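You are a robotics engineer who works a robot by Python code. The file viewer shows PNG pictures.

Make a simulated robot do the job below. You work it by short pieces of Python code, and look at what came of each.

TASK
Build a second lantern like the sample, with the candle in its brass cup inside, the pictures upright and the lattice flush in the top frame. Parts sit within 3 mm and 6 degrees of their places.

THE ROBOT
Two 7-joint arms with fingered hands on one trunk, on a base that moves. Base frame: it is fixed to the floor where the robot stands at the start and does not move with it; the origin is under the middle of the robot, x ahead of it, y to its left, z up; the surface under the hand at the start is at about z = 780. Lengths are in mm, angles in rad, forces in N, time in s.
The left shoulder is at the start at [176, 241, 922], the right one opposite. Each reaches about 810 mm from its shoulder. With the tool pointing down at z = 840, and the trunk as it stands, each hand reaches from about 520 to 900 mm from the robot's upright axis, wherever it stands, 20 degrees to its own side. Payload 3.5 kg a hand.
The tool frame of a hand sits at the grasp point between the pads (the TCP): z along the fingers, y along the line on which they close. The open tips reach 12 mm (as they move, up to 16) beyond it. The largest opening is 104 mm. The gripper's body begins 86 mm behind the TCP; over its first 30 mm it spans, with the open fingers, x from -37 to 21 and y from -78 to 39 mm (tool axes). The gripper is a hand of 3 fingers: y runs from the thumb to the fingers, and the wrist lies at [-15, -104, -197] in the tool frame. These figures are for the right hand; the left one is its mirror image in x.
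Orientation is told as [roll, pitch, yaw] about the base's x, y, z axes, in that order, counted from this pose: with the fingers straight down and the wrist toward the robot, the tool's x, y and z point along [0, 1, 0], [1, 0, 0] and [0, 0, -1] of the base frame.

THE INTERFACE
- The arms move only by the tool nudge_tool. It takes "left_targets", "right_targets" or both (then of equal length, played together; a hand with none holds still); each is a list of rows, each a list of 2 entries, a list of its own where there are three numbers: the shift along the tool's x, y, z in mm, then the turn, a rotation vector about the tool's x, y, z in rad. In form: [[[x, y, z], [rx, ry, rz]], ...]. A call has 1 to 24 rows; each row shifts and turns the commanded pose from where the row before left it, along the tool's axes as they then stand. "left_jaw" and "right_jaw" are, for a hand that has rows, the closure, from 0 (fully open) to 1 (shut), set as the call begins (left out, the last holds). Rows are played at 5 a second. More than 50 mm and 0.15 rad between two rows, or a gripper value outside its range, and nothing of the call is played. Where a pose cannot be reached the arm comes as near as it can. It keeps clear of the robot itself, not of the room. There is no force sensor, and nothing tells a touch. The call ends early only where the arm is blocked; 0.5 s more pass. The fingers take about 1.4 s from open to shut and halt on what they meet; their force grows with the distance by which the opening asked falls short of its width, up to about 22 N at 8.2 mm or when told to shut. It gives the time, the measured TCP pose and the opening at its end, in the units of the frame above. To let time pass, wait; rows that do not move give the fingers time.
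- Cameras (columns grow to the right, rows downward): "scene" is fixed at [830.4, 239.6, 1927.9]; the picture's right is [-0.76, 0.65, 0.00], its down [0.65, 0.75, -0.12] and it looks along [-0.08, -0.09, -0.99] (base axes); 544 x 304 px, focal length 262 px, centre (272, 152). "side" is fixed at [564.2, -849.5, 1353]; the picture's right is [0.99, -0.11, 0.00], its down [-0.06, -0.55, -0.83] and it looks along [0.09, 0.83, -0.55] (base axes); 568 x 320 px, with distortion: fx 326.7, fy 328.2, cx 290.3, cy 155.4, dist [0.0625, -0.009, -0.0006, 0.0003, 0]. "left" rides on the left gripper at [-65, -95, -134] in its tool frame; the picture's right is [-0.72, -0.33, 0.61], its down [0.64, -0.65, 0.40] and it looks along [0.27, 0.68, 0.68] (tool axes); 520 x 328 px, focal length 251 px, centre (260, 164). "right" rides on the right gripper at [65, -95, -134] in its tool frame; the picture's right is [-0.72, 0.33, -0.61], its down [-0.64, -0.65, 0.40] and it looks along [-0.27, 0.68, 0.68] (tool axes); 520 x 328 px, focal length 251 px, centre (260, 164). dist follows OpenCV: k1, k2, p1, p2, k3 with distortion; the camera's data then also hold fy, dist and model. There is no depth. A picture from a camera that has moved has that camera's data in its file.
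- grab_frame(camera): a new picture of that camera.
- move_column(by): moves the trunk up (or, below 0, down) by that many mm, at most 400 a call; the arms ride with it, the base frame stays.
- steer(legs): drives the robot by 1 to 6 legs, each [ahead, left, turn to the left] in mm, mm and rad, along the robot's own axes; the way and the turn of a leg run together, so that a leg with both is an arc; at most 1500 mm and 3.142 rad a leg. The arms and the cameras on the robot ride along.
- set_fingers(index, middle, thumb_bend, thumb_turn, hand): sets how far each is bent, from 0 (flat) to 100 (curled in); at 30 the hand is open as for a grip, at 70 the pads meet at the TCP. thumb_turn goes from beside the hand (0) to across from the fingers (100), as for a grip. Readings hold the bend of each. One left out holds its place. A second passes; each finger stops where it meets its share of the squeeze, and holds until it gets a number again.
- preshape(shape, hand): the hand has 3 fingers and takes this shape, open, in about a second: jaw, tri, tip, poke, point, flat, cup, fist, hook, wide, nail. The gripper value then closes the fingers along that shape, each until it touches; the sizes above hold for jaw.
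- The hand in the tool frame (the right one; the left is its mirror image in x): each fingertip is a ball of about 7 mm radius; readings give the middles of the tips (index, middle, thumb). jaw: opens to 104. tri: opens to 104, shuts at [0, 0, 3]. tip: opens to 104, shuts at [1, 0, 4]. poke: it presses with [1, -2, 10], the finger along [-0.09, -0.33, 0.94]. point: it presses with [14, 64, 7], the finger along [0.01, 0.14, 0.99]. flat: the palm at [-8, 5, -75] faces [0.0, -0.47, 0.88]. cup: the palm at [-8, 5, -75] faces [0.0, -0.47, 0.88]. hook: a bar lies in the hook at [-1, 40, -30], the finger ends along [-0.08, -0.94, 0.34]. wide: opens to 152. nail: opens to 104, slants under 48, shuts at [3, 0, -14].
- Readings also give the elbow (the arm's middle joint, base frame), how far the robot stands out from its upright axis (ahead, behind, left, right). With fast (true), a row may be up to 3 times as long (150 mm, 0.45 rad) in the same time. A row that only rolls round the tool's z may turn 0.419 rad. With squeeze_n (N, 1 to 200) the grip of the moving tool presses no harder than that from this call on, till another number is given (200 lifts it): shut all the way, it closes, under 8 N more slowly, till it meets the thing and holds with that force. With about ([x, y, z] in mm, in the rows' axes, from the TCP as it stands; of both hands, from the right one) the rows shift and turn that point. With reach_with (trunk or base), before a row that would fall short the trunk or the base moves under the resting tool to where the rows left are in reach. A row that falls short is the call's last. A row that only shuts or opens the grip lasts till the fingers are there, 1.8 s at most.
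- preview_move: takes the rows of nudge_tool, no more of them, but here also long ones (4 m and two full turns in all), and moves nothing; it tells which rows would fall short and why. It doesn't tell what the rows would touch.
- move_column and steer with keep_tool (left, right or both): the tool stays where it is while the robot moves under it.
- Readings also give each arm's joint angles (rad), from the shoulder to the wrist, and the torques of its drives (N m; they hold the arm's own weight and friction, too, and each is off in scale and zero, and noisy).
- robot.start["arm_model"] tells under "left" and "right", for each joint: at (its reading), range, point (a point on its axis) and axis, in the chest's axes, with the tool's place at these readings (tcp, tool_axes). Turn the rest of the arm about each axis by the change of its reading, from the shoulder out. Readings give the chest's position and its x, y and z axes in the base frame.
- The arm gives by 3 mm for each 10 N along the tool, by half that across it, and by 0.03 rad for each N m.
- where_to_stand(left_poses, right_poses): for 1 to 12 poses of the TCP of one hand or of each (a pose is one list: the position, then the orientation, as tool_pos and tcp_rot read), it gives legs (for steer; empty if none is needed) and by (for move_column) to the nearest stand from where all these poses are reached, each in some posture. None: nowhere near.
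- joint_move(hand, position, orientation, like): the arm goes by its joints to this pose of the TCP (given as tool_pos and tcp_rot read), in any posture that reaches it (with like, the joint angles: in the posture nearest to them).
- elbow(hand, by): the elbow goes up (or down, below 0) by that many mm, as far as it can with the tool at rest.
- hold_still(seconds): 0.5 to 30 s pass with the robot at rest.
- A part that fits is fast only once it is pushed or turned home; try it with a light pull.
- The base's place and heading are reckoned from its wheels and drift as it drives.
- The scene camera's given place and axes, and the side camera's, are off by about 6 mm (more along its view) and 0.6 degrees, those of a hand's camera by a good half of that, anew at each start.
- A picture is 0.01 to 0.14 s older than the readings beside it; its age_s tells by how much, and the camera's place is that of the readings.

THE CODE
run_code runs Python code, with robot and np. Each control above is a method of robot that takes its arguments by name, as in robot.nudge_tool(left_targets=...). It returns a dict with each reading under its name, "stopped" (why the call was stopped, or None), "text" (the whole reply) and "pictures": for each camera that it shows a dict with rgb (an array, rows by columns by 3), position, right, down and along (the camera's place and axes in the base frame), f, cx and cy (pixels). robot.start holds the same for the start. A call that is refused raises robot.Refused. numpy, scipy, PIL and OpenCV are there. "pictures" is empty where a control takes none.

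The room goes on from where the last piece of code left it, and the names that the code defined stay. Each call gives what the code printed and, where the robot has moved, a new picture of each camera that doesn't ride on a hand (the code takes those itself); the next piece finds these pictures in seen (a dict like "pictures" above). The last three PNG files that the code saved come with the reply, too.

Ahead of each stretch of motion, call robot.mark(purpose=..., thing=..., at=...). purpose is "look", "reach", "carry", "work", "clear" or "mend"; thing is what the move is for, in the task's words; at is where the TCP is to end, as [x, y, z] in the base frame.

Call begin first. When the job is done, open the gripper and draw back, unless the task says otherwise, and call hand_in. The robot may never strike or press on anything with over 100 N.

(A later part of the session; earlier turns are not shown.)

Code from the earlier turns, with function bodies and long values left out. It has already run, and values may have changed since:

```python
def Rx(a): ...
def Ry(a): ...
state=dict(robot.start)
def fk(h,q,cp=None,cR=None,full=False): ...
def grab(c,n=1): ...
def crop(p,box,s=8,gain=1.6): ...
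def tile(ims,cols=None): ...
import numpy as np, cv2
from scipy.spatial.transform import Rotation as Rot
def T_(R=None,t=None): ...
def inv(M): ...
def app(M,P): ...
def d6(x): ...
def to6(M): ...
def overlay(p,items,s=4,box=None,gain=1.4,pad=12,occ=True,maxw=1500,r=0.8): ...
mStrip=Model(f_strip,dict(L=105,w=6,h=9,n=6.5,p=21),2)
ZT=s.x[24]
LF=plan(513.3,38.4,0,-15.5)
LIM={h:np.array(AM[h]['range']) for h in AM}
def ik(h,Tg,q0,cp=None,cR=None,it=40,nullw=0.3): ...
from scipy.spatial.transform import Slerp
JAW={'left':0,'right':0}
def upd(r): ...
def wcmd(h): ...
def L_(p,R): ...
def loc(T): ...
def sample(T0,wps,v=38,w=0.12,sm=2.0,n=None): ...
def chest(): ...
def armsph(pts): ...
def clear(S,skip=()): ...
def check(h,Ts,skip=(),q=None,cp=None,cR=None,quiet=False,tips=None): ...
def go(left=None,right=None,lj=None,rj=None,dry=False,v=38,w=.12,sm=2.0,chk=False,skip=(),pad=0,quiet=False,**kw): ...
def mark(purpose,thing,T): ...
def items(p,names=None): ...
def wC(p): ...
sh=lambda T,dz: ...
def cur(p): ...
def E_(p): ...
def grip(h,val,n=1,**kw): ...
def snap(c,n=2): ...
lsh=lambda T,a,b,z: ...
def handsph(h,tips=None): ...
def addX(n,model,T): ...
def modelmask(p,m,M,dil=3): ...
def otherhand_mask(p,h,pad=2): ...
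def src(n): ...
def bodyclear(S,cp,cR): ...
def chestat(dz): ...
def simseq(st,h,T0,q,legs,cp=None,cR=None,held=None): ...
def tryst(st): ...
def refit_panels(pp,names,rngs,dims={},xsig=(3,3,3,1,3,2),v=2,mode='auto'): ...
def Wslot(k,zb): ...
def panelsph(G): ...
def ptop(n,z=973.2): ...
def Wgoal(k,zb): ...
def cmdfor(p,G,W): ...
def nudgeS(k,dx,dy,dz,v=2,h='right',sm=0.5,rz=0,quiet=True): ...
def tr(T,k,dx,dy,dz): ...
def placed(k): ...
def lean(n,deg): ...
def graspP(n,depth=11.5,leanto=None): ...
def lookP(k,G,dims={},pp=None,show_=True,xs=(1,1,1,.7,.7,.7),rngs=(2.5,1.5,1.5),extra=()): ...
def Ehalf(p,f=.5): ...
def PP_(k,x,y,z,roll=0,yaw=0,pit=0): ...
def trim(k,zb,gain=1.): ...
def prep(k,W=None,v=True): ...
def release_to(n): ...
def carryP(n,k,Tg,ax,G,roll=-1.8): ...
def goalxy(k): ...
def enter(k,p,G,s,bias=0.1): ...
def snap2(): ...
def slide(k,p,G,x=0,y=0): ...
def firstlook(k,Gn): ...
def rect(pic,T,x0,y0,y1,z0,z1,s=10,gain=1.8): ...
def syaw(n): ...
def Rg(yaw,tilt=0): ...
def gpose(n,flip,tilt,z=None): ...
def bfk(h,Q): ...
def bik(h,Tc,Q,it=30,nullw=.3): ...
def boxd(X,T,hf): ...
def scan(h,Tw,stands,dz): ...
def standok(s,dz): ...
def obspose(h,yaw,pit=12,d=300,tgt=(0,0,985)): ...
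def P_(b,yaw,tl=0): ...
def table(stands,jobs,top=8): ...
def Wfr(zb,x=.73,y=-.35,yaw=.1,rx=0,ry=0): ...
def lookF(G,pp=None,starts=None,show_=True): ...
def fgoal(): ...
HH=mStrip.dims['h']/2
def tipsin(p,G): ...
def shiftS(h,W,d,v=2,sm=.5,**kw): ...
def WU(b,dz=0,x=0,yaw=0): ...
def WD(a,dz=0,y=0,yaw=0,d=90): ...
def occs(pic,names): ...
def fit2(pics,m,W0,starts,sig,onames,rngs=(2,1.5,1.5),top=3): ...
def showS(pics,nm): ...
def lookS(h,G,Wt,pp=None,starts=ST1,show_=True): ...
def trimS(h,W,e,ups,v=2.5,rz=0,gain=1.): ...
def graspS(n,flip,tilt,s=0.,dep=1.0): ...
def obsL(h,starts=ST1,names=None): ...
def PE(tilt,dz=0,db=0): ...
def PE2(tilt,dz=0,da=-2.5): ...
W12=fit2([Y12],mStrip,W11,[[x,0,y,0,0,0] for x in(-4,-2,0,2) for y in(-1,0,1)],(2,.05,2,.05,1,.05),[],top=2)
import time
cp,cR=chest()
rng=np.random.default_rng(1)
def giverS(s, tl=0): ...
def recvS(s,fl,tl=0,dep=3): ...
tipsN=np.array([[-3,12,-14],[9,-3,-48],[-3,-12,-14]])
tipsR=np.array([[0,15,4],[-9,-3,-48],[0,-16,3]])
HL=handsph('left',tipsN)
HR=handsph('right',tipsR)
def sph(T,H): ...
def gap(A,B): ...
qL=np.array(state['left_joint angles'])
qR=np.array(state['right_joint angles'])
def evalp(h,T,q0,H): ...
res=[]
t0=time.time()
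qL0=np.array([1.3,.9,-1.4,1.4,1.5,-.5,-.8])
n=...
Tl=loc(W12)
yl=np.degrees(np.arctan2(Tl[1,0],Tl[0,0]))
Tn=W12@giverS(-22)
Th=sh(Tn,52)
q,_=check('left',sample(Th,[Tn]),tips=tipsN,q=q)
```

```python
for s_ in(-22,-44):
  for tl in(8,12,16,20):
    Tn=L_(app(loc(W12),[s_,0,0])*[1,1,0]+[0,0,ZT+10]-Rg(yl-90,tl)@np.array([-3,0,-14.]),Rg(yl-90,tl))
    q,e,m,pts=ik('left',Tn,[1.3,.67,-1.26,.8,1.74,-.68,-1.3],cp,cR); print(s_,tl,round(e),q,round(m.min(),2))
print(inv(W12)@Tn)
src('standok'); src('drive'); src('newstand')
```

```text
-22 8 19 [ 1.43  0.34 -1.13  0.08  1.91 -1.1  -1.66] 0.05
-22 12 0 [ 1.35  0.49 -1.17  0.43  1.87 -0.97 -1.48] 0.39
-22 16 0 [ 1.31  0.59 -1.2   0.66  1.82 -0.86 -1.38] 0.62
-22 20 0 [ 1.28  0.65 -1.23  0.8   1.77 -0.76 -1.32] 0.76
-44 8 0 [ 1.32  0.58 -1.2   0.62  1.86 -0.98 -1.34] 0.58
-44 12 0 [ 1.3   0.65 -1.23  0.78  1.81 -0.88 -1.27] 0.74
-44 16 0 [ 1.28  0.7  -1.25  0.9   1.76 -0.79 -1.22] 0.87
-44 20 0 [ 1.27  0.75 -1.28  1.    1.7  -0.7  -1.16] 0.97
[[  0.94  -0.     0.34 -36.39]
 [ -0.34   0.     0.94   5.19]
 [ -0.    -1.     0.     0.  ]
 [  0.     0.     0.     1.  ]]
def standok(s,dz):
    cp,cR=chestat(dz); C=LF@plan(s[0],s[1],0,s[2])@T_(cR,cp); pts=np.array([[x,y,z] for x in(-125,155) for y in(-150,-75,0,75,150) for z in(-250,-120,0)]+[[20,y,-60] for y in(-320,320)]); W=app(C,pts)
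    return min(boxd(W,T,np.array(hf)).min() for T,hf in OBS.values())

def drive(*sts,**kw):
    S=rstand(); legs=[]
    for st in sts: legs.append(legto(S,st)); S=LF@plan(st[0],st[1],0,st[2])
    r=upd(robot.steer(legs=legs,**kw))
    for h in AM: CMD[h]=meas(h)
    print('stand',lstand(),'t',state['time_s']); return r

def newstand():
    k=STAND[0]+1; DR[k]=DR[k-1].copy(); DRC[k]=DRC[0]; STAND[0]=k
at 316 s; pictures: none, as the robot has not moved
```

```python
def nailP(W,s_,tl,z,tip=(-3,0,-14.)):
    Tl=loc(W); yl=np.degrees(np.arctan2(Tl[1,0],Tl[0,0])); R=Rg(yl-90,tl)
    return L_(app(Tl,[s_,0,0])*[1,1,0]+[0,0,ZT+z]-R@np.array(tip),R)
Th=nailP(W12,-22,13,55)
q,_=check('left',sample(wcmd('left'),[sh(wcmd('left'),22),Th]),tips=state['left_fingertips'])
go(left=[sh(wcmd('left'),22),Th])
r=upd(robot.preshape(shape='nail',hand='left')); JAW['left']=0
print(np.array(state['left_fingertips']).ravel(),state['left_bend'],state['left_opening'])
```

```text
left 18 rows ikerr 0 margin (np.float64(0.38), 3, 0) q [ 1.44  0.64 -1.35  0.7   1.92 -0.93 -1.3 ] elb [  63.  338. 1071.] {('table', 'hand'): (13, 0, 12)}
left at [321.33  89.4  821.5 ] rpy [ 12.78  -0.29 -93.98] err(tool) [ 0.    1.43  1.45 -0.27 -0.22 -0.09] open 97.1 q [ 1.45  0.63 -1.39  0.69  1.96 -0.92 -1.32] elb [  66.  336. 1072.]
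[  0.8  58.8   1.5   7.4  -4.2 -46.6  -0.5 -59.5   2.2] [30.0, 93.0, 30.0, 97.0] 98.0
at 320 s; pictures: scene, side
```

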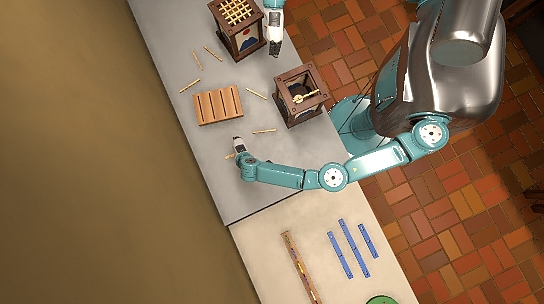

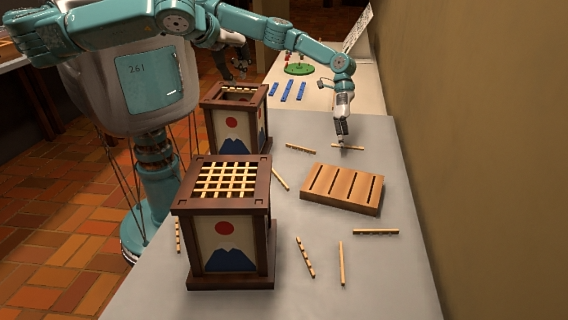

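```python
go(left=[(nailP(W12,-22,13,35),4)],lj=0.79,sm=1,pad=3)
N1=snap('left',6); print(N1['tips'].ravel(),state['left_bend'],state['left_opening'])
W13=fit2([N1],mStrip,W12,[[x,0,y,0,0,0] for x in(-3,-1,1,3) for y in(-2,0,2)],(2,.05,2,.05,1,.05),[],top=3); print(to6(loc(W13))); addX('l2','strip',W13)
print(tipsin(N1,inv(cur(N1))@W13))
R1=snap('right',6)
tile([overlay(N1,items(N1,['l2']),5,box=(170,130,340,290),gain=1.5),crop(R1,(220,170,290,230),12,1.5)]).save('a.png')
```

```text
left at [321.08  89.21 802.3 ] rpy [ 12.66  -0.17 -93.98] err(tool) [-0.05  1.63  0.61 -0.16 -0.34 -0.07] open 22.0 q [ 1.41  0.59 -1.36  0.62  1.97 -0.91 -1.37] elb [  58.  327. 1064.]
[ -3.5  16.  -14.3   8.9  -4.1 -48.3  -2.6 -20.1 -14.7] [73.0, 94.0, 50.0, 100.0] 22.0
   [31.6] [-1.13 -0.   -0.5  -0.    0.27 -0.  ]
   [25.5] [-3.55 -0.   -0.61 -0.    0.4   0.  ]
   [25.3] [-1.11 -0.    0.21 -0.   -0.01 -0.  ]
[335.84  89.31 783.94 -89.98   3.36  -3.36]
[[-21.21 -31.78 -16.77]
 [-20.65 -32.26  19.33]]
at 323 s; pictures: scene, side, a.png
```

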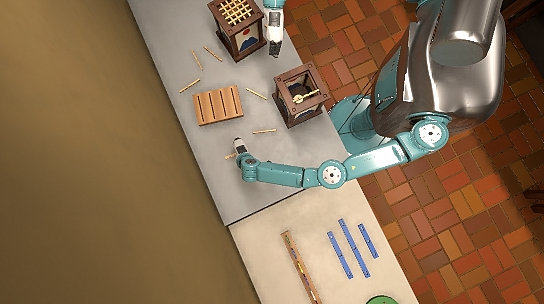

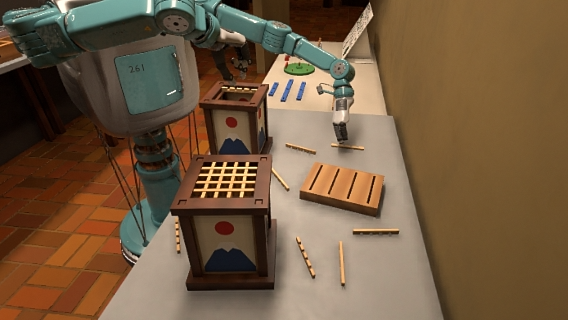

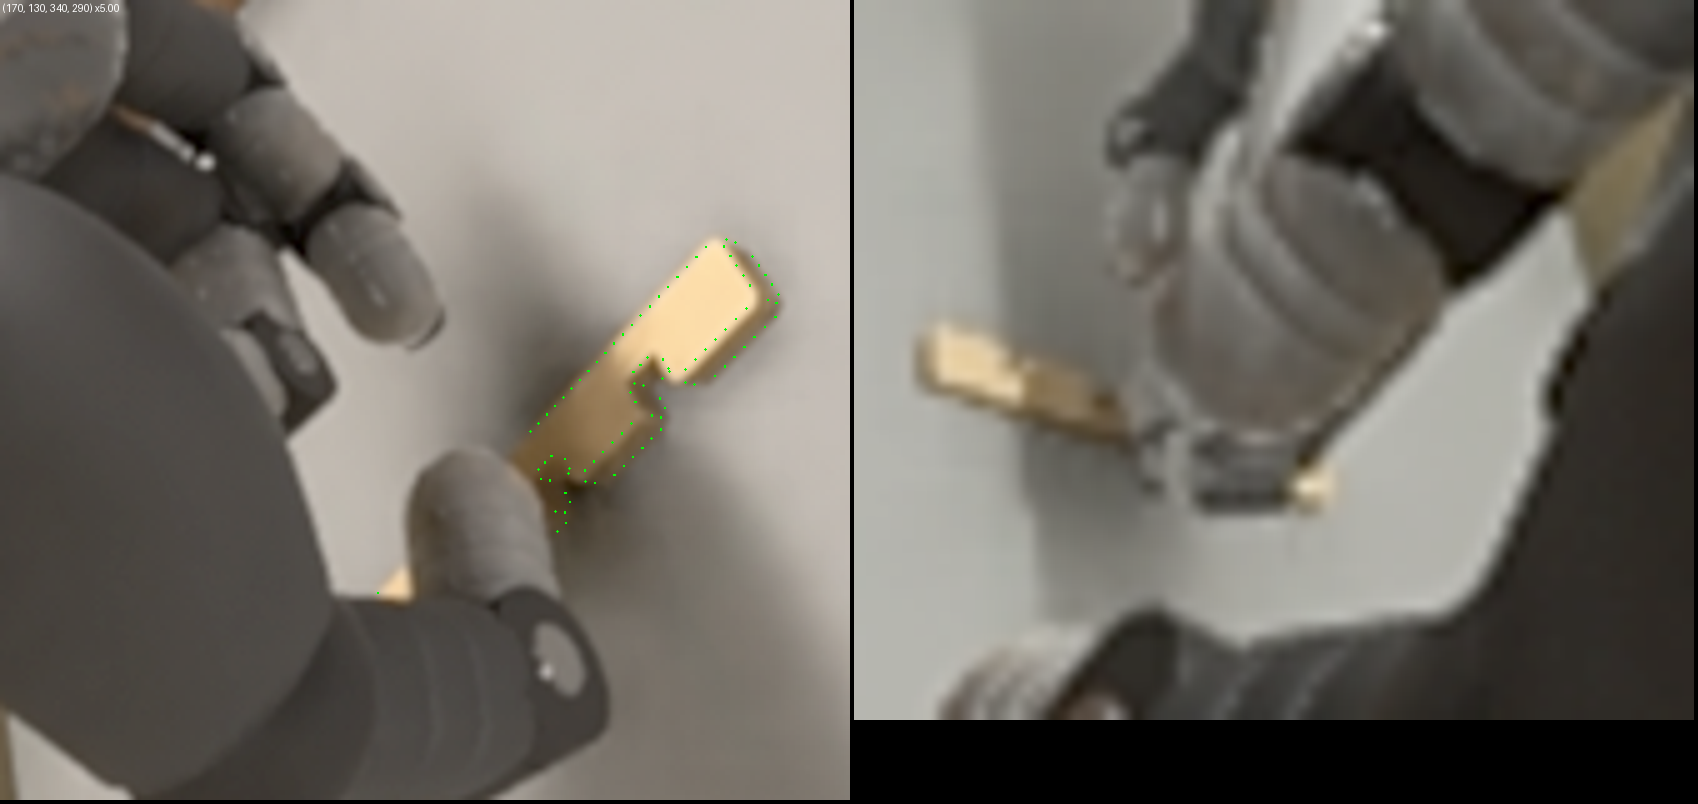

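```python
tipm=N1['tips'][[0,2]].mean(0)*[1,.6,1]
Tg=E_(N1)@nailP(W13,-22,13,9,tipm)
go(left=[(sh(Tg,8),8),(Tg,3)],sm=1)
N2=snap('left',6); print(N2['tips'].ravel(),state['left_bend'],state['left_opening'])
print(tipsin(N2,inv(cur(N2))@W13), state['left_joint torques'])
Tg=sh(Tg,-3.5)
go(left=[(Tg,2)],sm=.5)
N3=snap('left',6); print(N3['tips'].ravel(),state['left_bend'],state['left_opening'])
print(tipsin(N3,inv(cur(N3))@W13), state['left_joint torques'])
tile([overlay(p,items(p,['l2']),5,box=(170,130,340,290),gain=1.5) for p in(N2,N3)]).save('a.png')
```

```text
left at [319.43  88.8  775.1 ] rpy [ 13.46   0.06 -94.44] err(tool) [-1.06  1.81  1.54 -0.17  0.12  0.04] open 21.2 q [ 1.37  0.53 -1.32  0.51  1.99 -0.9  -1.47] elb [  54.  308. 1046.]
[ -2.6  17.4 -13.1   8.7  -3.7 -47.1  -1.7 -19.4 -14.8] [72.0, 93.0, 50.0, 100.0] 21.2
[[-21.12  -4.12 -18.52]
 [-20.53  -6.02  18.28]] [14.31, 1.13, 2.77, 0.81, 0.54, 0.2, -0.03]
left at [320.16  89.14 774.8 ] rpy [ 13.29  -0.11 -94.49] err(tool) [ 0.36  1.41 -1.41 -0.35 -0.05  0.05] open 21.4 q [ 1.36  0.52 -1.32  0.48  1.99 -0.9  -1.49] elb [  51.  306. 1051.]
[ -2.1  18.3 -14.    8.7  -3.7 -47.1  -1.7 -19.4 -14.8] [72.0, 93.0, 50.0, 100.0] 21.4
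[[-20.36  -4.06 -19.38]
 [-20.04  -4.88  18.32]] [12.23, 0.78, 2.07, 0.57, 0.39, -0.16, -0.07]
at 325 s; pictures: scene, side, a.png
```

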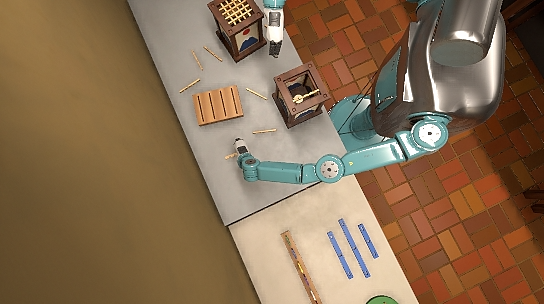

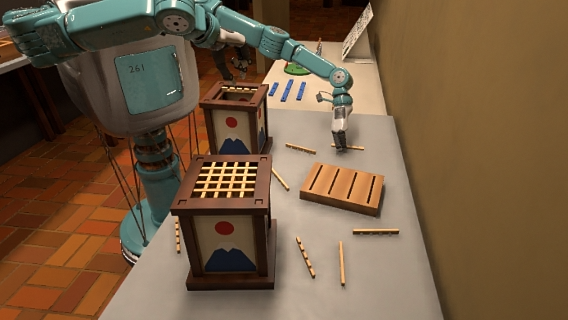

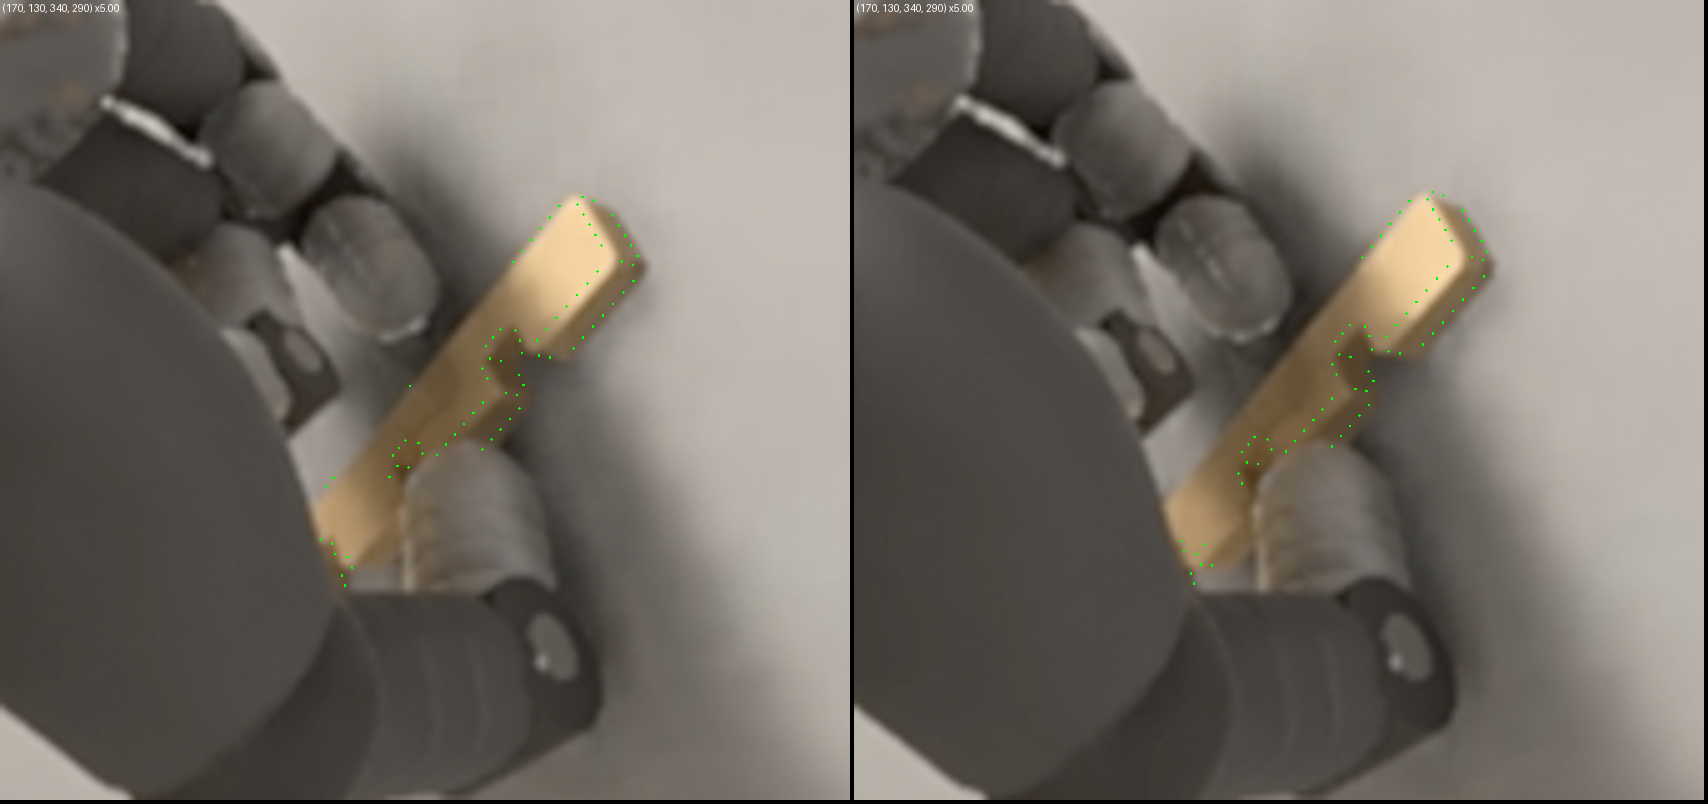

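```python
grip('left',1.0,squeeze_n=5)
N4=snap('left',6)
go(left=[(sh(wcmd('left'),24),8)],sm=.5)
N5=snap('left',6); print(N5['tips'].ravel(),state['left_bend'],state['left_opening'])
tile([crop(p,(150,130,340,310),5,1.5) for p in(N4,N5)]).save('a.png')
crop(grab('side',8),(305,105,385,165),10,1.2).save('b.png')
```

```text
left at [320.39  88.06 775.7 ] rpy [ 13.18  -0.11 -94.49] err(tool) [ 0.88  2.46 -2.22 -0.35 -0.17  0.05] open 12.6 q [ 1.37  0.52 -1.32  0.48  1.99 -0.9  -1.49] elb [  51.  306. 1051.]
tips [ -3.   12.4 -13.9   8.7  -3.7 -47.1  -3.1 -12.6 -14.5] bend [74.0, 93.0, 50.0, 100.0]
left at [321.14  89.34 796.8 ] rpy [ 13.41   0.11 -94.49] err(tool) [ 0.84  1.14  0.76 -0.12  0.06  0.1 ] open 6.9 q [ 1.42  0.59 -1.41  0.62  2.02 -0.88 -1.4 ] elb [  61.  328. 1065.]
[ -3.3  10.1 -12.6   9.9  -3.8 -53.6  -1.7 -12.1 -14.5] [74.0, 97.0, 50.0, 100.0] 6.9
at 327 s; pictures: scene, side, a.png, b.png
```

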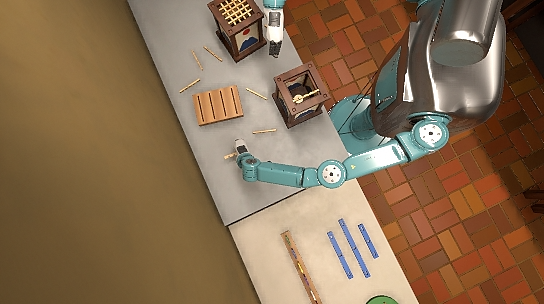

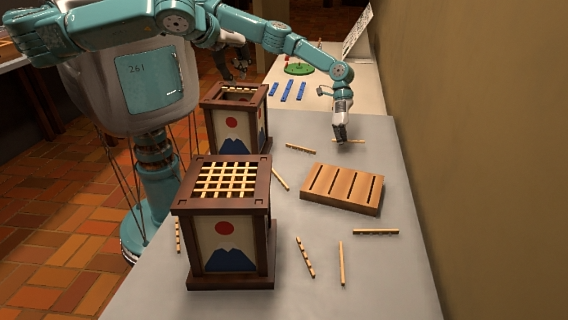

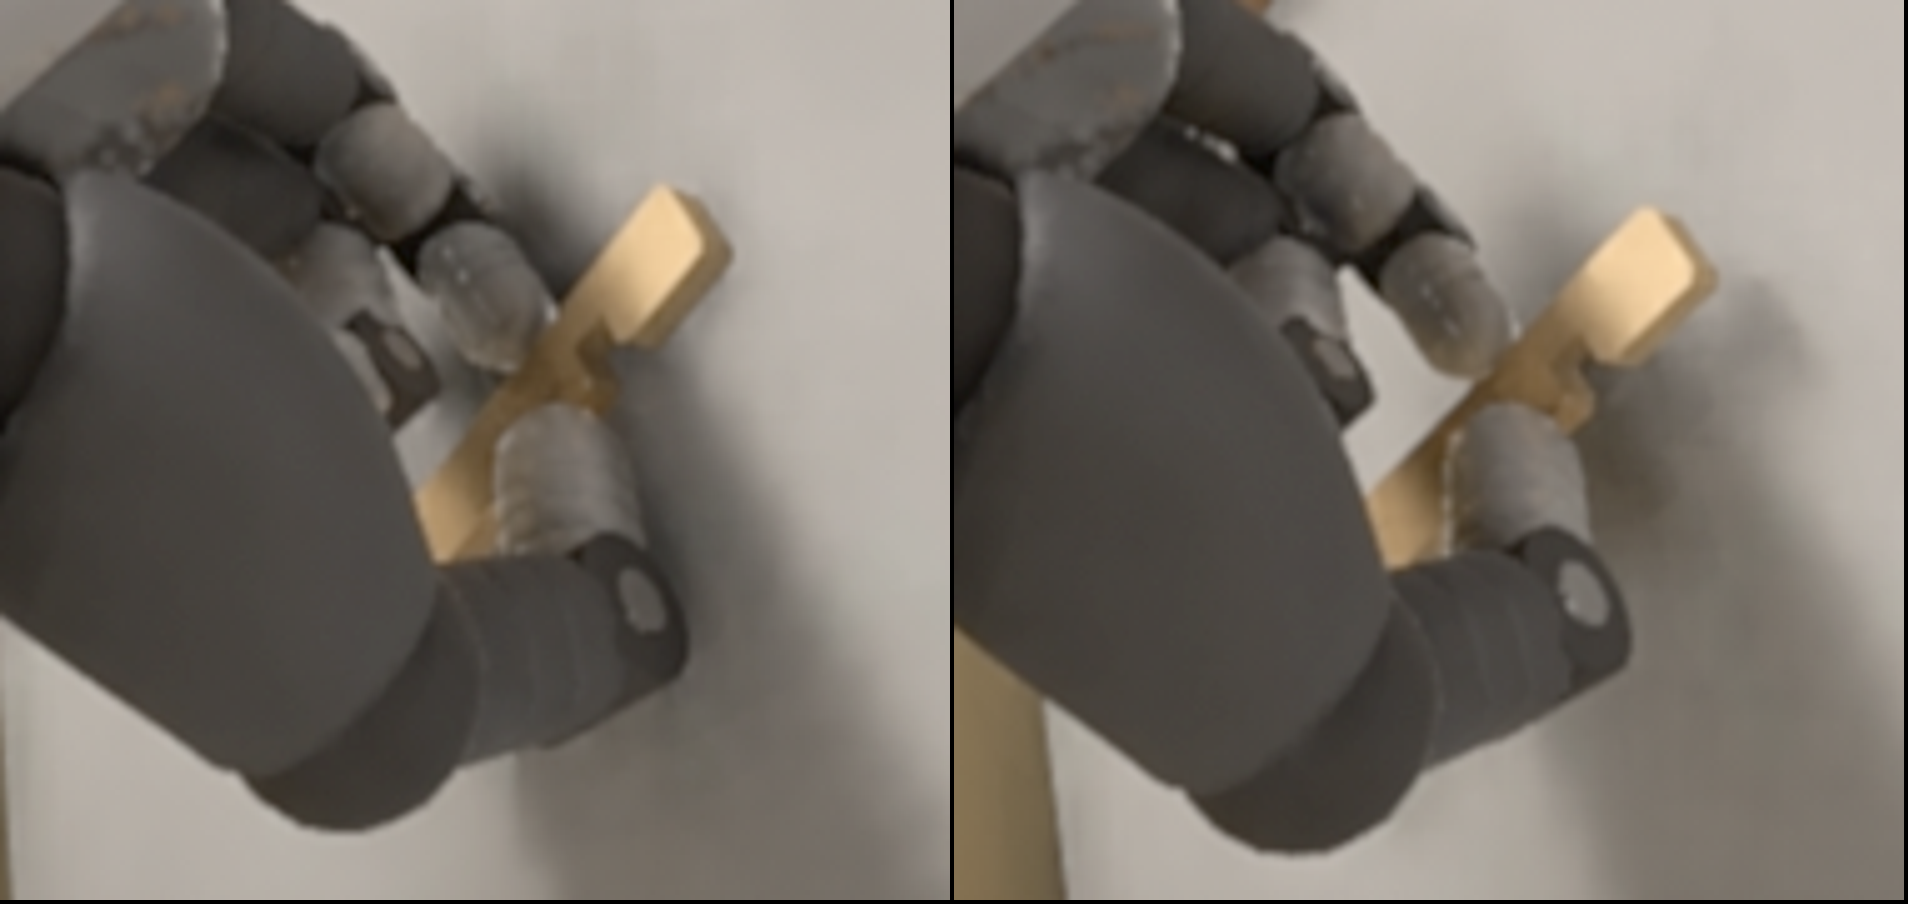

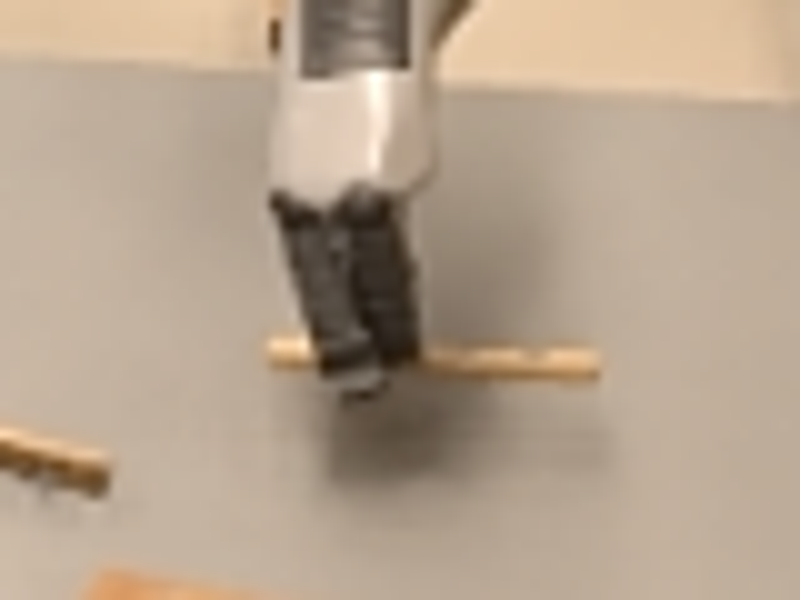

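```python
Gn0=inv(cur(N4))@W13
def nailmask(p):
    m=np.zeros(p['rgb'].shape[:2],np.uint8)
    cv2.fillPoly(m,[np.array([(0,100),(200,120),(225,135),(252,172),(262,190),(259,203),(251,207),(240,200),(232,190),(226,215),(238,243),(248,241),(248,217),(257,210),(268,212),(276,225),(278,238),(287,256),(282,268),(243,288),(230,302),(205,302),(150,328),(0,328)],np.int32)],1); return m>0
N5['mask']=nailmask(N5)
st=[[0,0,z,rx,ry,0] for z in(0,2) for rx in(-30,-15,0,15,30) for ry in(-4,0,4)]
Wn=fit2([N5],mStrip,cur(N5)@Gn0,[[x,y,0,rx,0,rz] for x in(-1.5,1.5) for y in(-1.5,1.5) for rx in(-35,-20,-5,10) for rz in(-3,0,3)],(2,2,2,10,3,3),[],top=5); addX('l2','strip',Wn); print(to6(loc(Wn)))
Gn=inv(cur(N5))@Wn; print(tipsin(N5,Gn))
N5b=snap('left',6); print(N5b['tips'].ravel())
overlay(N5,items(N5,['l2']),6,box=(170,130,340,290),gain=1.5).save('a.png')
```

```text
[42.] [ -0.49  -1.94  -0.22 -40.8    1.31  -4.81]
   [38.8] [ -1.19  -1.91   0.81 -13.13   1.09  -3.8 ]
   [37.4] [ -1.05  -0.95  -0.03 -13.5    1.79  -2.78]
   [37.1] [ -0.    -0.37  -0.64 -14.74   1.03  -4.05]
   [33.4] [  0.89  -2.08   0.82 -12.8    1.5   -3.06]
[ 335.99   91.53  807.28 -130.64    1.77   -7.64]
[[-20.6    6.06 -11.15]
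 [-19.05 -10.01   4.29]]
[ -3.3  10.1 -12.6   9.9  -3.8 -53.6  -1.7 -12.1 -14.5]
at 327 s; pictures: a.png
```

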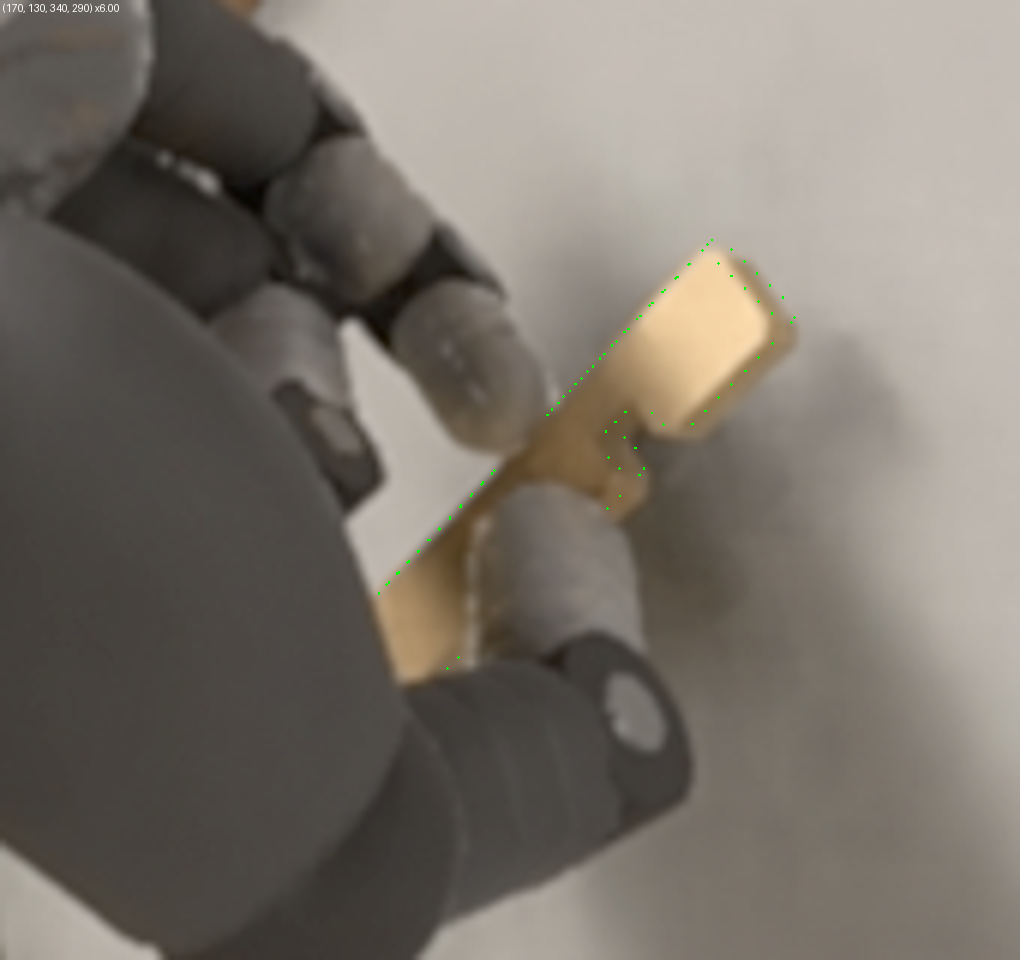

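```python
Wn=fit2([N5],mStrip,cur(N5)@Gn0@d6(np.array([-1,-1.5,.4,-14,1.3,-3.6])),[[0,0,0,0,0,0]],(1,1,1,3,1,1),[],top=1); Gn=inv(cur(N5))@Wn; print(tipsin(N5,Gn)); addX('l2','strip',Wn)
def recvS(s,fl,tl=0,dep=2.3,roll=6):
    R=np.c_[[fl,0,0],[0,-fl,0],[0,0,-1]]@Ry(tl)@Rx(-roll); return T_(R,np.array([s,0,HH-dep])-R@np.array([0,0,3.7]))
print(app(recvS(11,1),[[0,8,4.3],[0,-8,3.2]]))
HL=handsph('left'); qL=np.array(state['left_joint angles'])
def cost(x,fl,tl,qa,qb):
    W=L_(x[:3],Rot.from_rotvec(x[3:]).as_matrix()); a=evalp('left',W@inv(Gn),qa,HL)
    if a is None: return None
    b=evalp('right',W@recvS(11,fl,tl),qb,HR)
    if b is None: return None
    g=gap(a[3],b[3]); P=x[:3]
    c=-min(a[1],.7)-min(b[1],.7)+max(0,50-min(a[2],b[2]))/30+max(0,12-g)/5+(P[2]-900)/500+max(0,150-max(abs(P[0]),abs(P[1])))/30+.08*np.abs(a[0]-qL).sum()+.06*np.abs(b[0]-qR).sum()
    return c,a,b,g
outs=[]
for r_ in [res[0],res[1],res[3],res[9]]:
    x=np.r_[r_[1],Rot.from_matrix(r_[2]).as_rotvec()]; qa,qb=r_[6],r_[7]; best=cost(x,1,0,qa,qb); t0=time.time()
    while time.time()-t0<22:
        y=x+rng.normal(size=6)*[18,18,18,.1,.1,.1]*rng.choice([.4,1]); c_=cost(y,1,0,qa,qb)
        if c_ is not None and (best is None or c_[0]<best[0]): x,best=y,c_; qa,qb=c_[1][0],c_[2][0]
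    if best is None: continue
    R=Rot.from_rotvec(x[3:]).as_matrix(); outs.append((x,best))
    print(round(best[0],2),x[:3].round(0),'axis',R[:,0].round(2),'up',R[:,2].round(2),best[1][0].round(1),best[2][0].round(1),np.round([best[1][1],best[2][1],best[1][2],best[2][2],best[3]],2))
```

```text
[38.] [-0.04 -0.18  0.11  0.27 -0.09 -0.07]
[[-19.8    0.74 -13.81]
 [-18.76  -6.58   7.27]]
[[11.   -8.02  3.57]
 [11.    8.01  2.99]]
-0.79 [ 171. -156.  995.] axis [-0.58  0.27 -0.77] up [-0.72  0.27  0.64] [ 1.4  0.3 -0.9  0.8  1.9 -0.9  1. ] [ 1.6  0.3 -1.4  1.2  1.7 -0.6 -1.4] [ 0.7   0.7  58.71 52.19 16.03]
-0.8 [ 154. -133.  989.] axis [-0.68  0.44 -0.58] up [-0.58  0.16  0.8 ] [ 1.5  0.3 -1.1  0.8  2.  -1.1  1.2] [ 1.6  0.3 -1.4  1.2  1.8 -0.6 -1.2] [ 0.72  0.7  76.19 49.82 16.03]
-0.78 [ 146. -167.  979.] axis [-0.7   0.38 -0.61] up [-0.64  0.07  0.77] [ 1.4  0.3 -1.1  0.9  1.8 -0.9  1.4] [ 1.5  0.3 -1.1  1.1  1.9 -0.9 -1.6] [ 0.71  0.7  57.4  54.4  16.03]
-0.72 [ 103. -158. 1034.] axis [-0.82  0.41 -0.39] up [-0.33  0.2   0.92] [ 1.4  0.3 -0.9  0.9  2.  -1.1  1.5] [ 1.8  0.3 -1.3  1.1  1.9 -1.1 -1.1] [ 0.7   0.7  59.68 67.72 16.03]
at 327 s; pictures: none, as the robot has not moved
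```

```python
x=outs[1][0]; WH=L_(x[:3],Rot.from_rotvec(x[3:]).as_matrix()); TLh=WH@inv(Gn); TRh=WH@recvS(11,1)
print(to6(loc(TLh)),loc(TLh)[:3,:3].round(2)); print(to6(loc(TRh)),loc(TRh)[:3,:3].round(2))
T0=wcmd('left'); sl=Slerp([0,1],Rot.from_matrix([T0[:3,:3],TLh[:3,:3]])); print(np.degrees(Rot.from_matrix(T0[:3,:3].T@TLh[:3,:3]).magnitude()))
def mid(t,P): return T_(sl(t).as_matrix(),app(LF,np.array(P,float)))
wl=[mid(0.03,[312,85,840]),mid(.35,[260,40,920]),mid(.7,[215,-60,975]),TLh]
TRp=lsh(TRh,[0,0,-40]) if False else TRh@T_(np.eye(3),[0,0,-40])
wr=[TRp]
go(left=wl,right=wr,dry=True)
```

```text
[ 160.02 -148.64  995.62  -79.53  -98.55  120.78] [[-0.58  0.45 -0.68]
 [ 0.57 -0.36 -0.74]
 [-0.58 -0.82 -0.05]]
[ 142.06 -127.72  988.54   33.52  137.39    6.31] [[-0.68  0.38  0.62]
 [ 0.44  0.9  -0.07]
 [-0.58  0.22 -0.78]]
139.14657093020452
left 23 rows ikerr 217 margin (np.float64(0.0), 4, 14) q [ 1.53  0.36 -1.27  0.75  2.18 -1.05  1.19] elb [  52.  253. 1090.] {}
right 23 rows ikerr 0 margin (np.float64(0.63), 5, 0) q [ 1.67  0.38 -1.4   1.36  1.76 -0.67 -1.07] elb [-303. -287. 1127.] {}
arm-arm 31.0
left hand would fall short: row 11, 12 (row 11: the arm is stretched; short by 17.0 mm and 0.122 rad; another posture of the arm reaches the last pose; with reach_with the robot looks for a place from which the rows are in reach)
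at 327 s; pictures: scene, side
```

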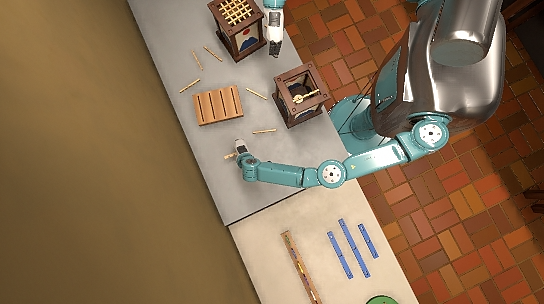

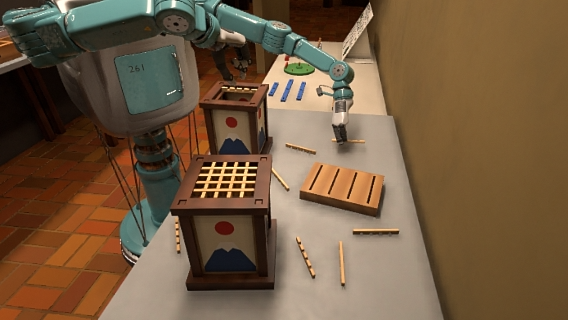

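```python
qa=outs[1][1][1][0]; 
def fkT(h,q): P,R=fk(h,q,cp,cR)[:2]; return T_(R,P)
wl=[]
for t in(.15,.3,.5,.7,.85):
    q=qL*(1-t)+qa*t; q[3]+=.45*np.sin(np.pi*t); T=fkT('left',q); wl.append(T); print(loc(T)[:3,3].round(0), (loc(T@Gn))[:3,3].round(0))
wl=wl+[TLh]
go(left=wl,right=wr,dry=True)
Ts=sample(wcmd('left'),wl)
print([round(min(v.min() for v in clear(np.c_[app(T@Gn,[[s,0,0] for s in(-53,-25,0,25,53)]),[7]*5]).values())) for T in Ts])
```

```text
[232.  -5. 833.] [248.  -1. 838.]
[147. -66. 879.] [164. -61. 880.]
[  76. -107.  938.] [ 91. -99. 932.]
[  71. -132.  979.] [  81. -120.  970.]
[ 107. -145.  995.] [ 109. -130.  986.]
left 25 rows ikerr 0 margin (np.float64(0.57), 5, 21) q [ 1.56  0.37 -1.36  0.75  2.28 -1.02  1.16] elb [  54.  254. 1097.] {('table', 'hand'): (23, 0, 12), ('lantern', 'hand'): (-1, 11, 19)}
right 25 rows ikerr 0 margin (np.float64(0.63), 5, 0) q [ 1.67  0.38 -1.39  1.36  1.76 -0.67 -1.07] elb [-303. -287. 1126.] {}
arm-arm -3.0
every row is in reach
[20, 28, 32, 37, 44, 29, 32, 24, 6, 4, 12, 17, 21, 21, 17, 16, 16, 18, 20, 22, 25, 29, 34, 39, 40]
at 327 s; pictures: scene, side
```

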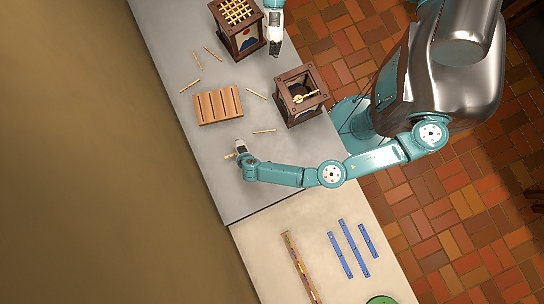

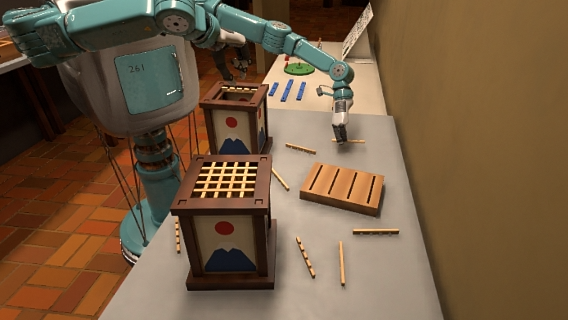

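```python
wl=[sh(wcmd('left'),15)]
for t in(.15,.3,.5,.7,.85):
    q=qL*(1-t)+qa*t; q[3]+=.03*np.sin(np.pi*t); T=sh(fkT('left',q),25*np.sin(np.pi*t)); wl.append(T); print(loc(T)[:3,3].round(0), (loc(T@Gn))[:3,3].round(0))
wl=wl+[TLh]
TRp=TRh@T_(np.eye(3),[0,0,-45])
wr=[TRp]
go(left=wl,right=wr,dry=True)
Ts=sample(wcmd('left'),wl)
print([round(min(v.min() for v in clear(np.c_[app(T@Gn,[[s,0,0] for s in(-53,-25,0,25,53)]),[7]*5]).values())) for T in Ts])
Tr=sample(wcmd('right'),wr,n=len(Ts))
print([round(gap(np.c_[app(T@Gn,[[s,0,0] for s in(-53,-25,0,25,53)]),[7]*5],sph(U,HR))) for T,U in zip(Ts,Tr)])
```

```text
[285.  44. 827.] [300.  50. 833.]
[251.   0. 863.] [266.  10. 864.]
[212. -52. 911.] [223. -39. 906.]
[184. -96. 953.] [188. -81. 945.]
[ 170. -124.  977.] [ 169. -109.  969.]
left 23 rows ikerr 0 margin (np.float64(0.6), 5, 21) q [ 1.55  0.36 -1.34  0.75  2.25 -1.03  1.17] elb [  53.  254. 1095.] {('table', 'hand'): (27, 0, 12)}
right 23 rows ikerr 0 margin (np.float64(0.63), 5, 0) q [ 1.68  0.39 -1.4   1.38  1.76 -0.67 -1.05] elb [-305. -289. 1129.] {}
arm-arm 35.0
every row is in reach
[23, 34, 36, 35, 37, 42, 47, 53, 59, 64, 59, 58, 61, 70, 82, 95, 84, 71, 60, 50, 44, 41, 40]
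[393, 376, 354, 331, 306, 280, 253, 228, 204, 180, 158, 138, 120, 105, 90, 79, 71, 65, 59, 53, 44, 39, 37]
at 327 s; pictures: scene, side
```

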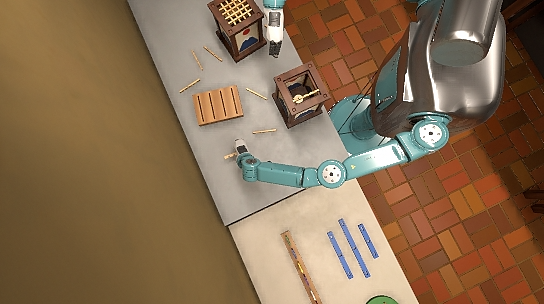

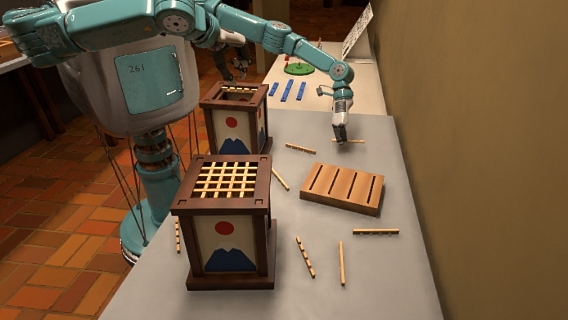

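```python
mark('mend','fallen lattice strip, to pass it to the right hand',TLh)
go(left=wl,right=wr,w=.11)
H1=snap('left',6); H2=snap('right',6); print(H1['tips'].ravel(),state['left_opening'])
H1['mask']=nailmask(H1); addX('l2','strip',cur(H1)@Gn)
tile([overlay(H1,items(H1,['l2']),4,box=(150,110,350,300),gain=1.3),overlay(H2,items(H2,['l2']),4,box=(130,100,330,290),gain=1.3)]).save('a.png')
```

```text
left at [ 160.6  -149.58  995.4 ] rpy [-85.66  54.66 -38.8 ] err(tool) [-0.75  0.78  0.31 -0.03 -0.19 -0.03] open 6.9 q [ 1.6   0.37 -1.48  0.74  2.41 -1.    1.12] elb [  54.  251. 1107.]
right at [ 113.89 -123.69 1023.8 ] rpy [-36.78 -12.95  66.97] err(tool) [ 0.4   0.76 -0.3  -0.02  0.08 -0.05] open 18.0 q [ 1.72  0.39 -1.47  1.38  1.82 -0.62 -1.06] elb [-308. -293. 1142.]
[ -3.3  10.1 -12.6   9.9  -3.8 -53.6  -1.7 -12.1 -14.5] 6.9
at 333 s; pictures: scene, side, a.png
```

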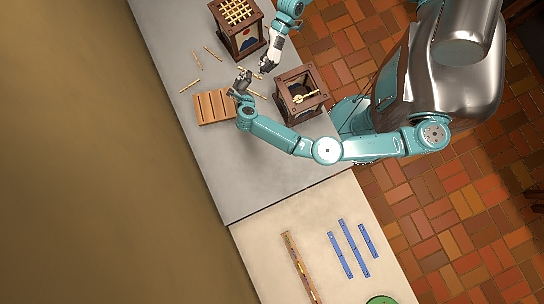

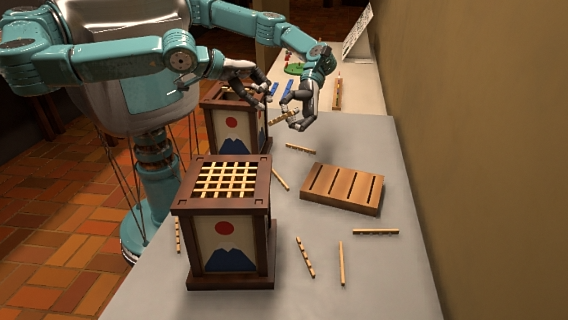

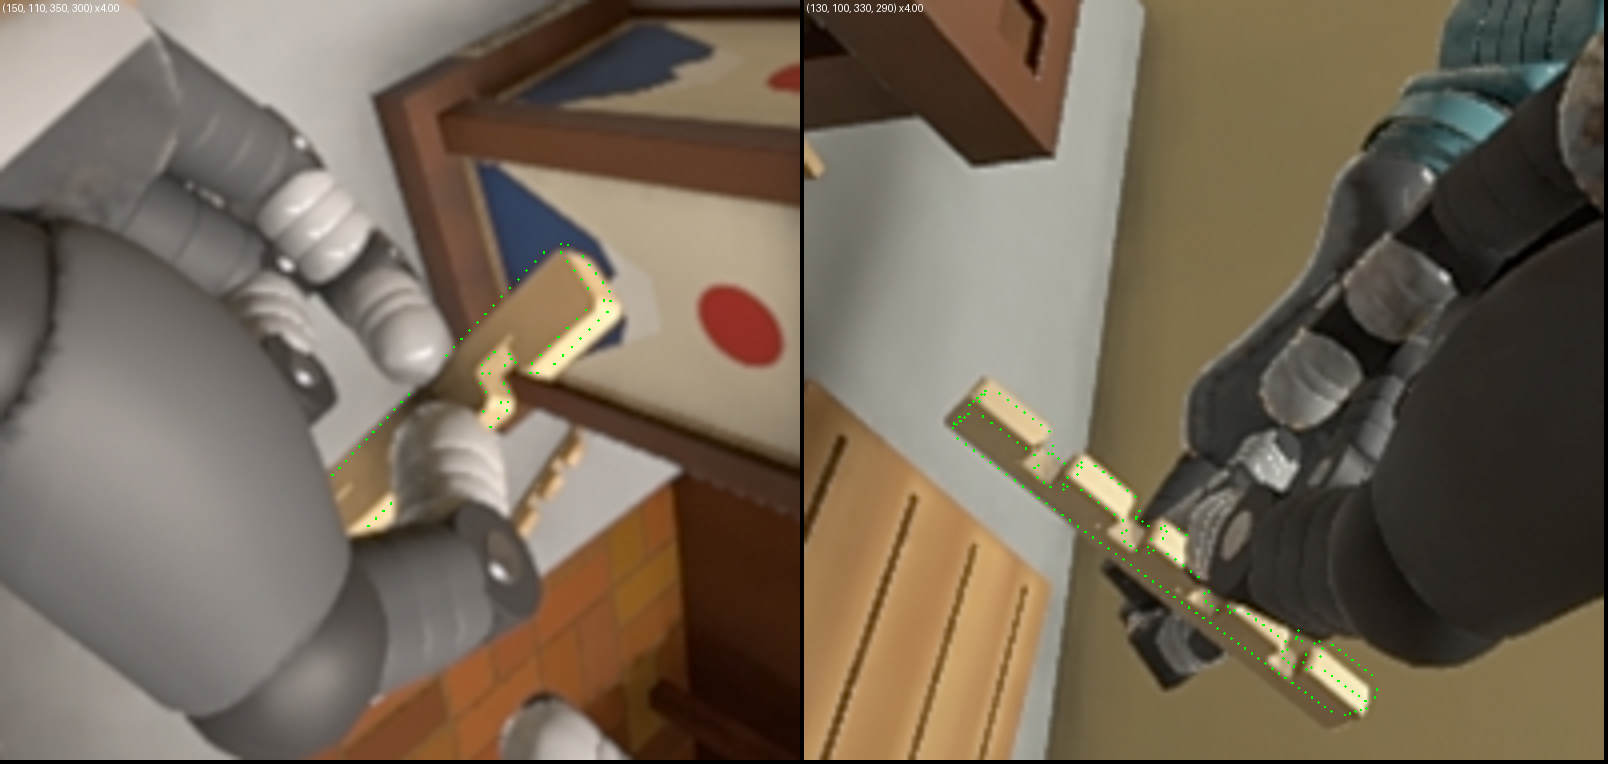

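```python
def polymask(p,pts):
    m=np.zeros(p['rgb'].shape[:2],np.uint8); cv2.fillPoly(m,[np.array(pts,np.int32)],1); return m>0
H2['mask']=polymask(H2,[(226,215),(226,244),(236,248),(262,262),(300,275),(520,328),(520,0),(330,60),(240,180)])
stt=[[x,y,z,rx,0,rz] for x in(-1.5,1.5) for y in(-1.5,1.5) for z in(0,) for rx in(-10,0,10) for rz in(-2,2)]
Wr=fit2([H2],mStrip,cur(H1)@Gn,stt,(2,2,2,10,3,3),[],top=4); print(fit2.sd)
Wb=fit2([H1,H2],mStrip,cur(H1)@Gn,stt,(2,2,2,10,3,3),[],top=4); print(fit2.sd)
addX('l2','strip',Wb)
tile([overlay(H1,items(H1,['l2']),5,box=(200,150,330,260),gain=1.3),overlay(H2,items(H2,['l2']),6,box=(155,180,290,290),gain=1.3)]).save('a.png')
print(tipsin(H1,inv(cur(H1))@Wb))
```

```text
[125.8] [ 2.25  1.47  0.13  6.89  0.29 -3.09]
   [81.8] [-0.59  1.65  0.16  7.08 -0.65 -2.45]
   [78.4] [-1.14  1.56 -0.04  6.69 -1.07 -2.15]
   [70.] [  1.82  -1.3   -0.29 -12.5    0.78  -2.95]
[0.19 0.26 0.64 0.75 0.57 0.35]
   [ 34.8 116.9] [ 1.6   0.62 -1.3   7.2   1.09 -3.73]
   [33.  78.4] [-1.32  0.82 -1.19  7.13  0.94 -3.62]
   [13.4 69.6] [  1.79  -1.41  -0.44 -12.49   0.7   -2.9 ]
   [33.3 48.5] [ 1.92  0.33 -1.02  8.36  1.94 -1.24]
[0.08 0.08 0.1  0.65 0.17 0.14]
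[[-21.08  -2.86 -12.74]
 [-20.05  -7.41   9.1 ]]
at 333 s; pictures: a.png
```

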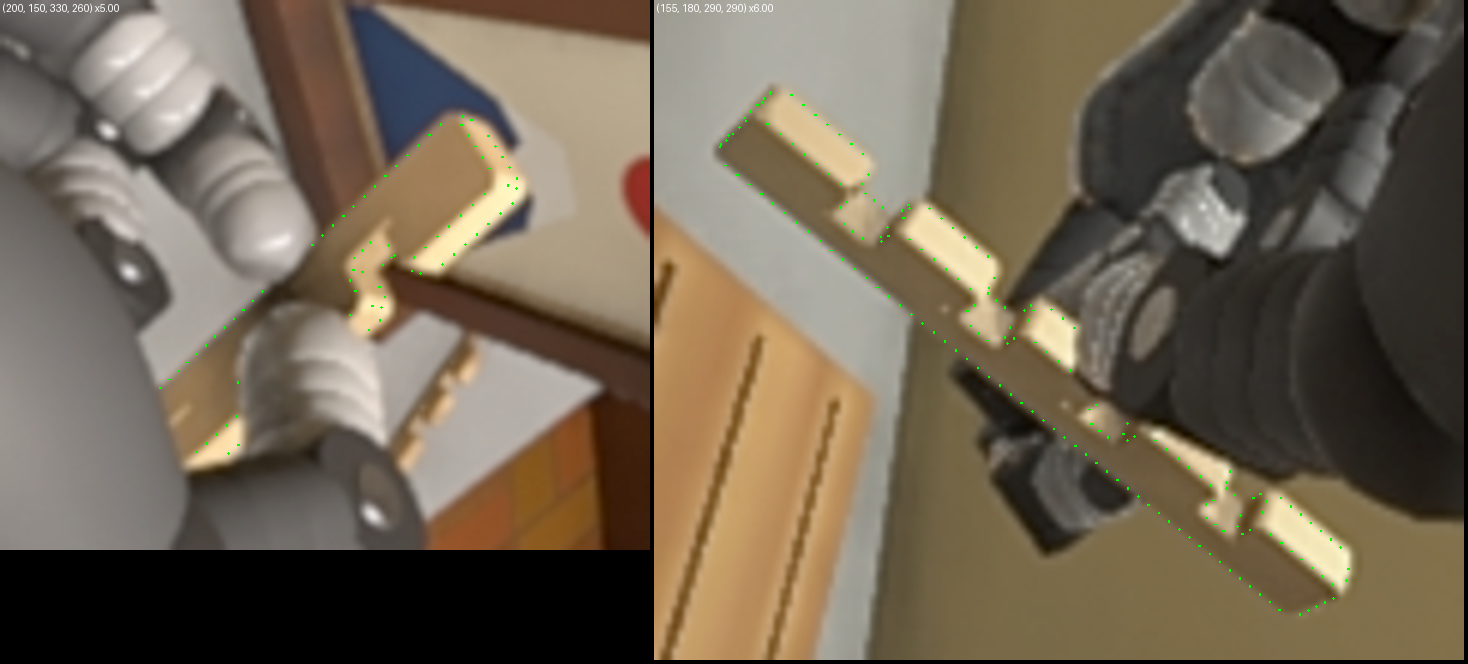

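```python
Wm=Wr@d6(to6(inv(Wr)@Wb)*.5)
Tg=E_(H2)@Wm@recvS(11,1,dep=3.0)
print('gap',gap(sph(cur(H1),HL),sph(Wm@recvS(11,1,dep=3),HR)))
go(right=[(Tg@T_(np.eye(3),[0,0,-14]),12),(Tg,4)],sm=1.5,squeeze_n=3)
H3=snap('right',6); H4=snap('left',6); H4['mask']=nailmask(H4)
H3['mask']|=otherhand_mask(H3,'left',pad=0)&~modelmask(H3,mStrip,inv(wC(H3))@Wm,2)
Wr2=fit2([H3],mStrip,Wm,[[x,y,0,0,0,0] for x in(-1.5,0,1.5) for y in(-1.5,0,1.5)],(1.5,1.5,1,1,.7,.7),[],top=3); addX('l2','strip',Wr2)
print(tipsin(H3,inv(cur(H3))@Wr2), H3['tips'].ravel())
tile([overlay(H4,items(H4,['l2']),4,box=(150,150,330,328),gain=1.3),overlay(H3,items(H3,['l2']),5,box=(170,130,340,290),gain=1.3)]).save('a.png')
```

```text
gap 17.108052768992586
right at [ 141.41 -128.63  986.2 ] rpy [-36.61  -9.45  60.09] err(tool) [ 0.66 -0.64 -0.35 -0.2   0.02 -0.05] open 18.0 q [ 1.75  0.29 -1.62  1.28  1.67 -0.52 -0.87] elb [-284. -272. 1143.]
   [69.5] [ 0.3   0.68  0.33 -0.23  0.01  0.07]
   [55.7] [-0.96  0.23 -0.21 -0.2  -0.49  0.49]
   [22.2] [ 0.07 -1.31  0.26  0.15  0.12  0.29]
[[ 11.57 -15.75   4.13]
 [ 11.85  17.55   1.43]] [  0.3  16.2   3.9  -9.4  -4.3 -47.1   0.5 -17.2   3.1]
at 335 s; pictures: scene, side, a.png
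```

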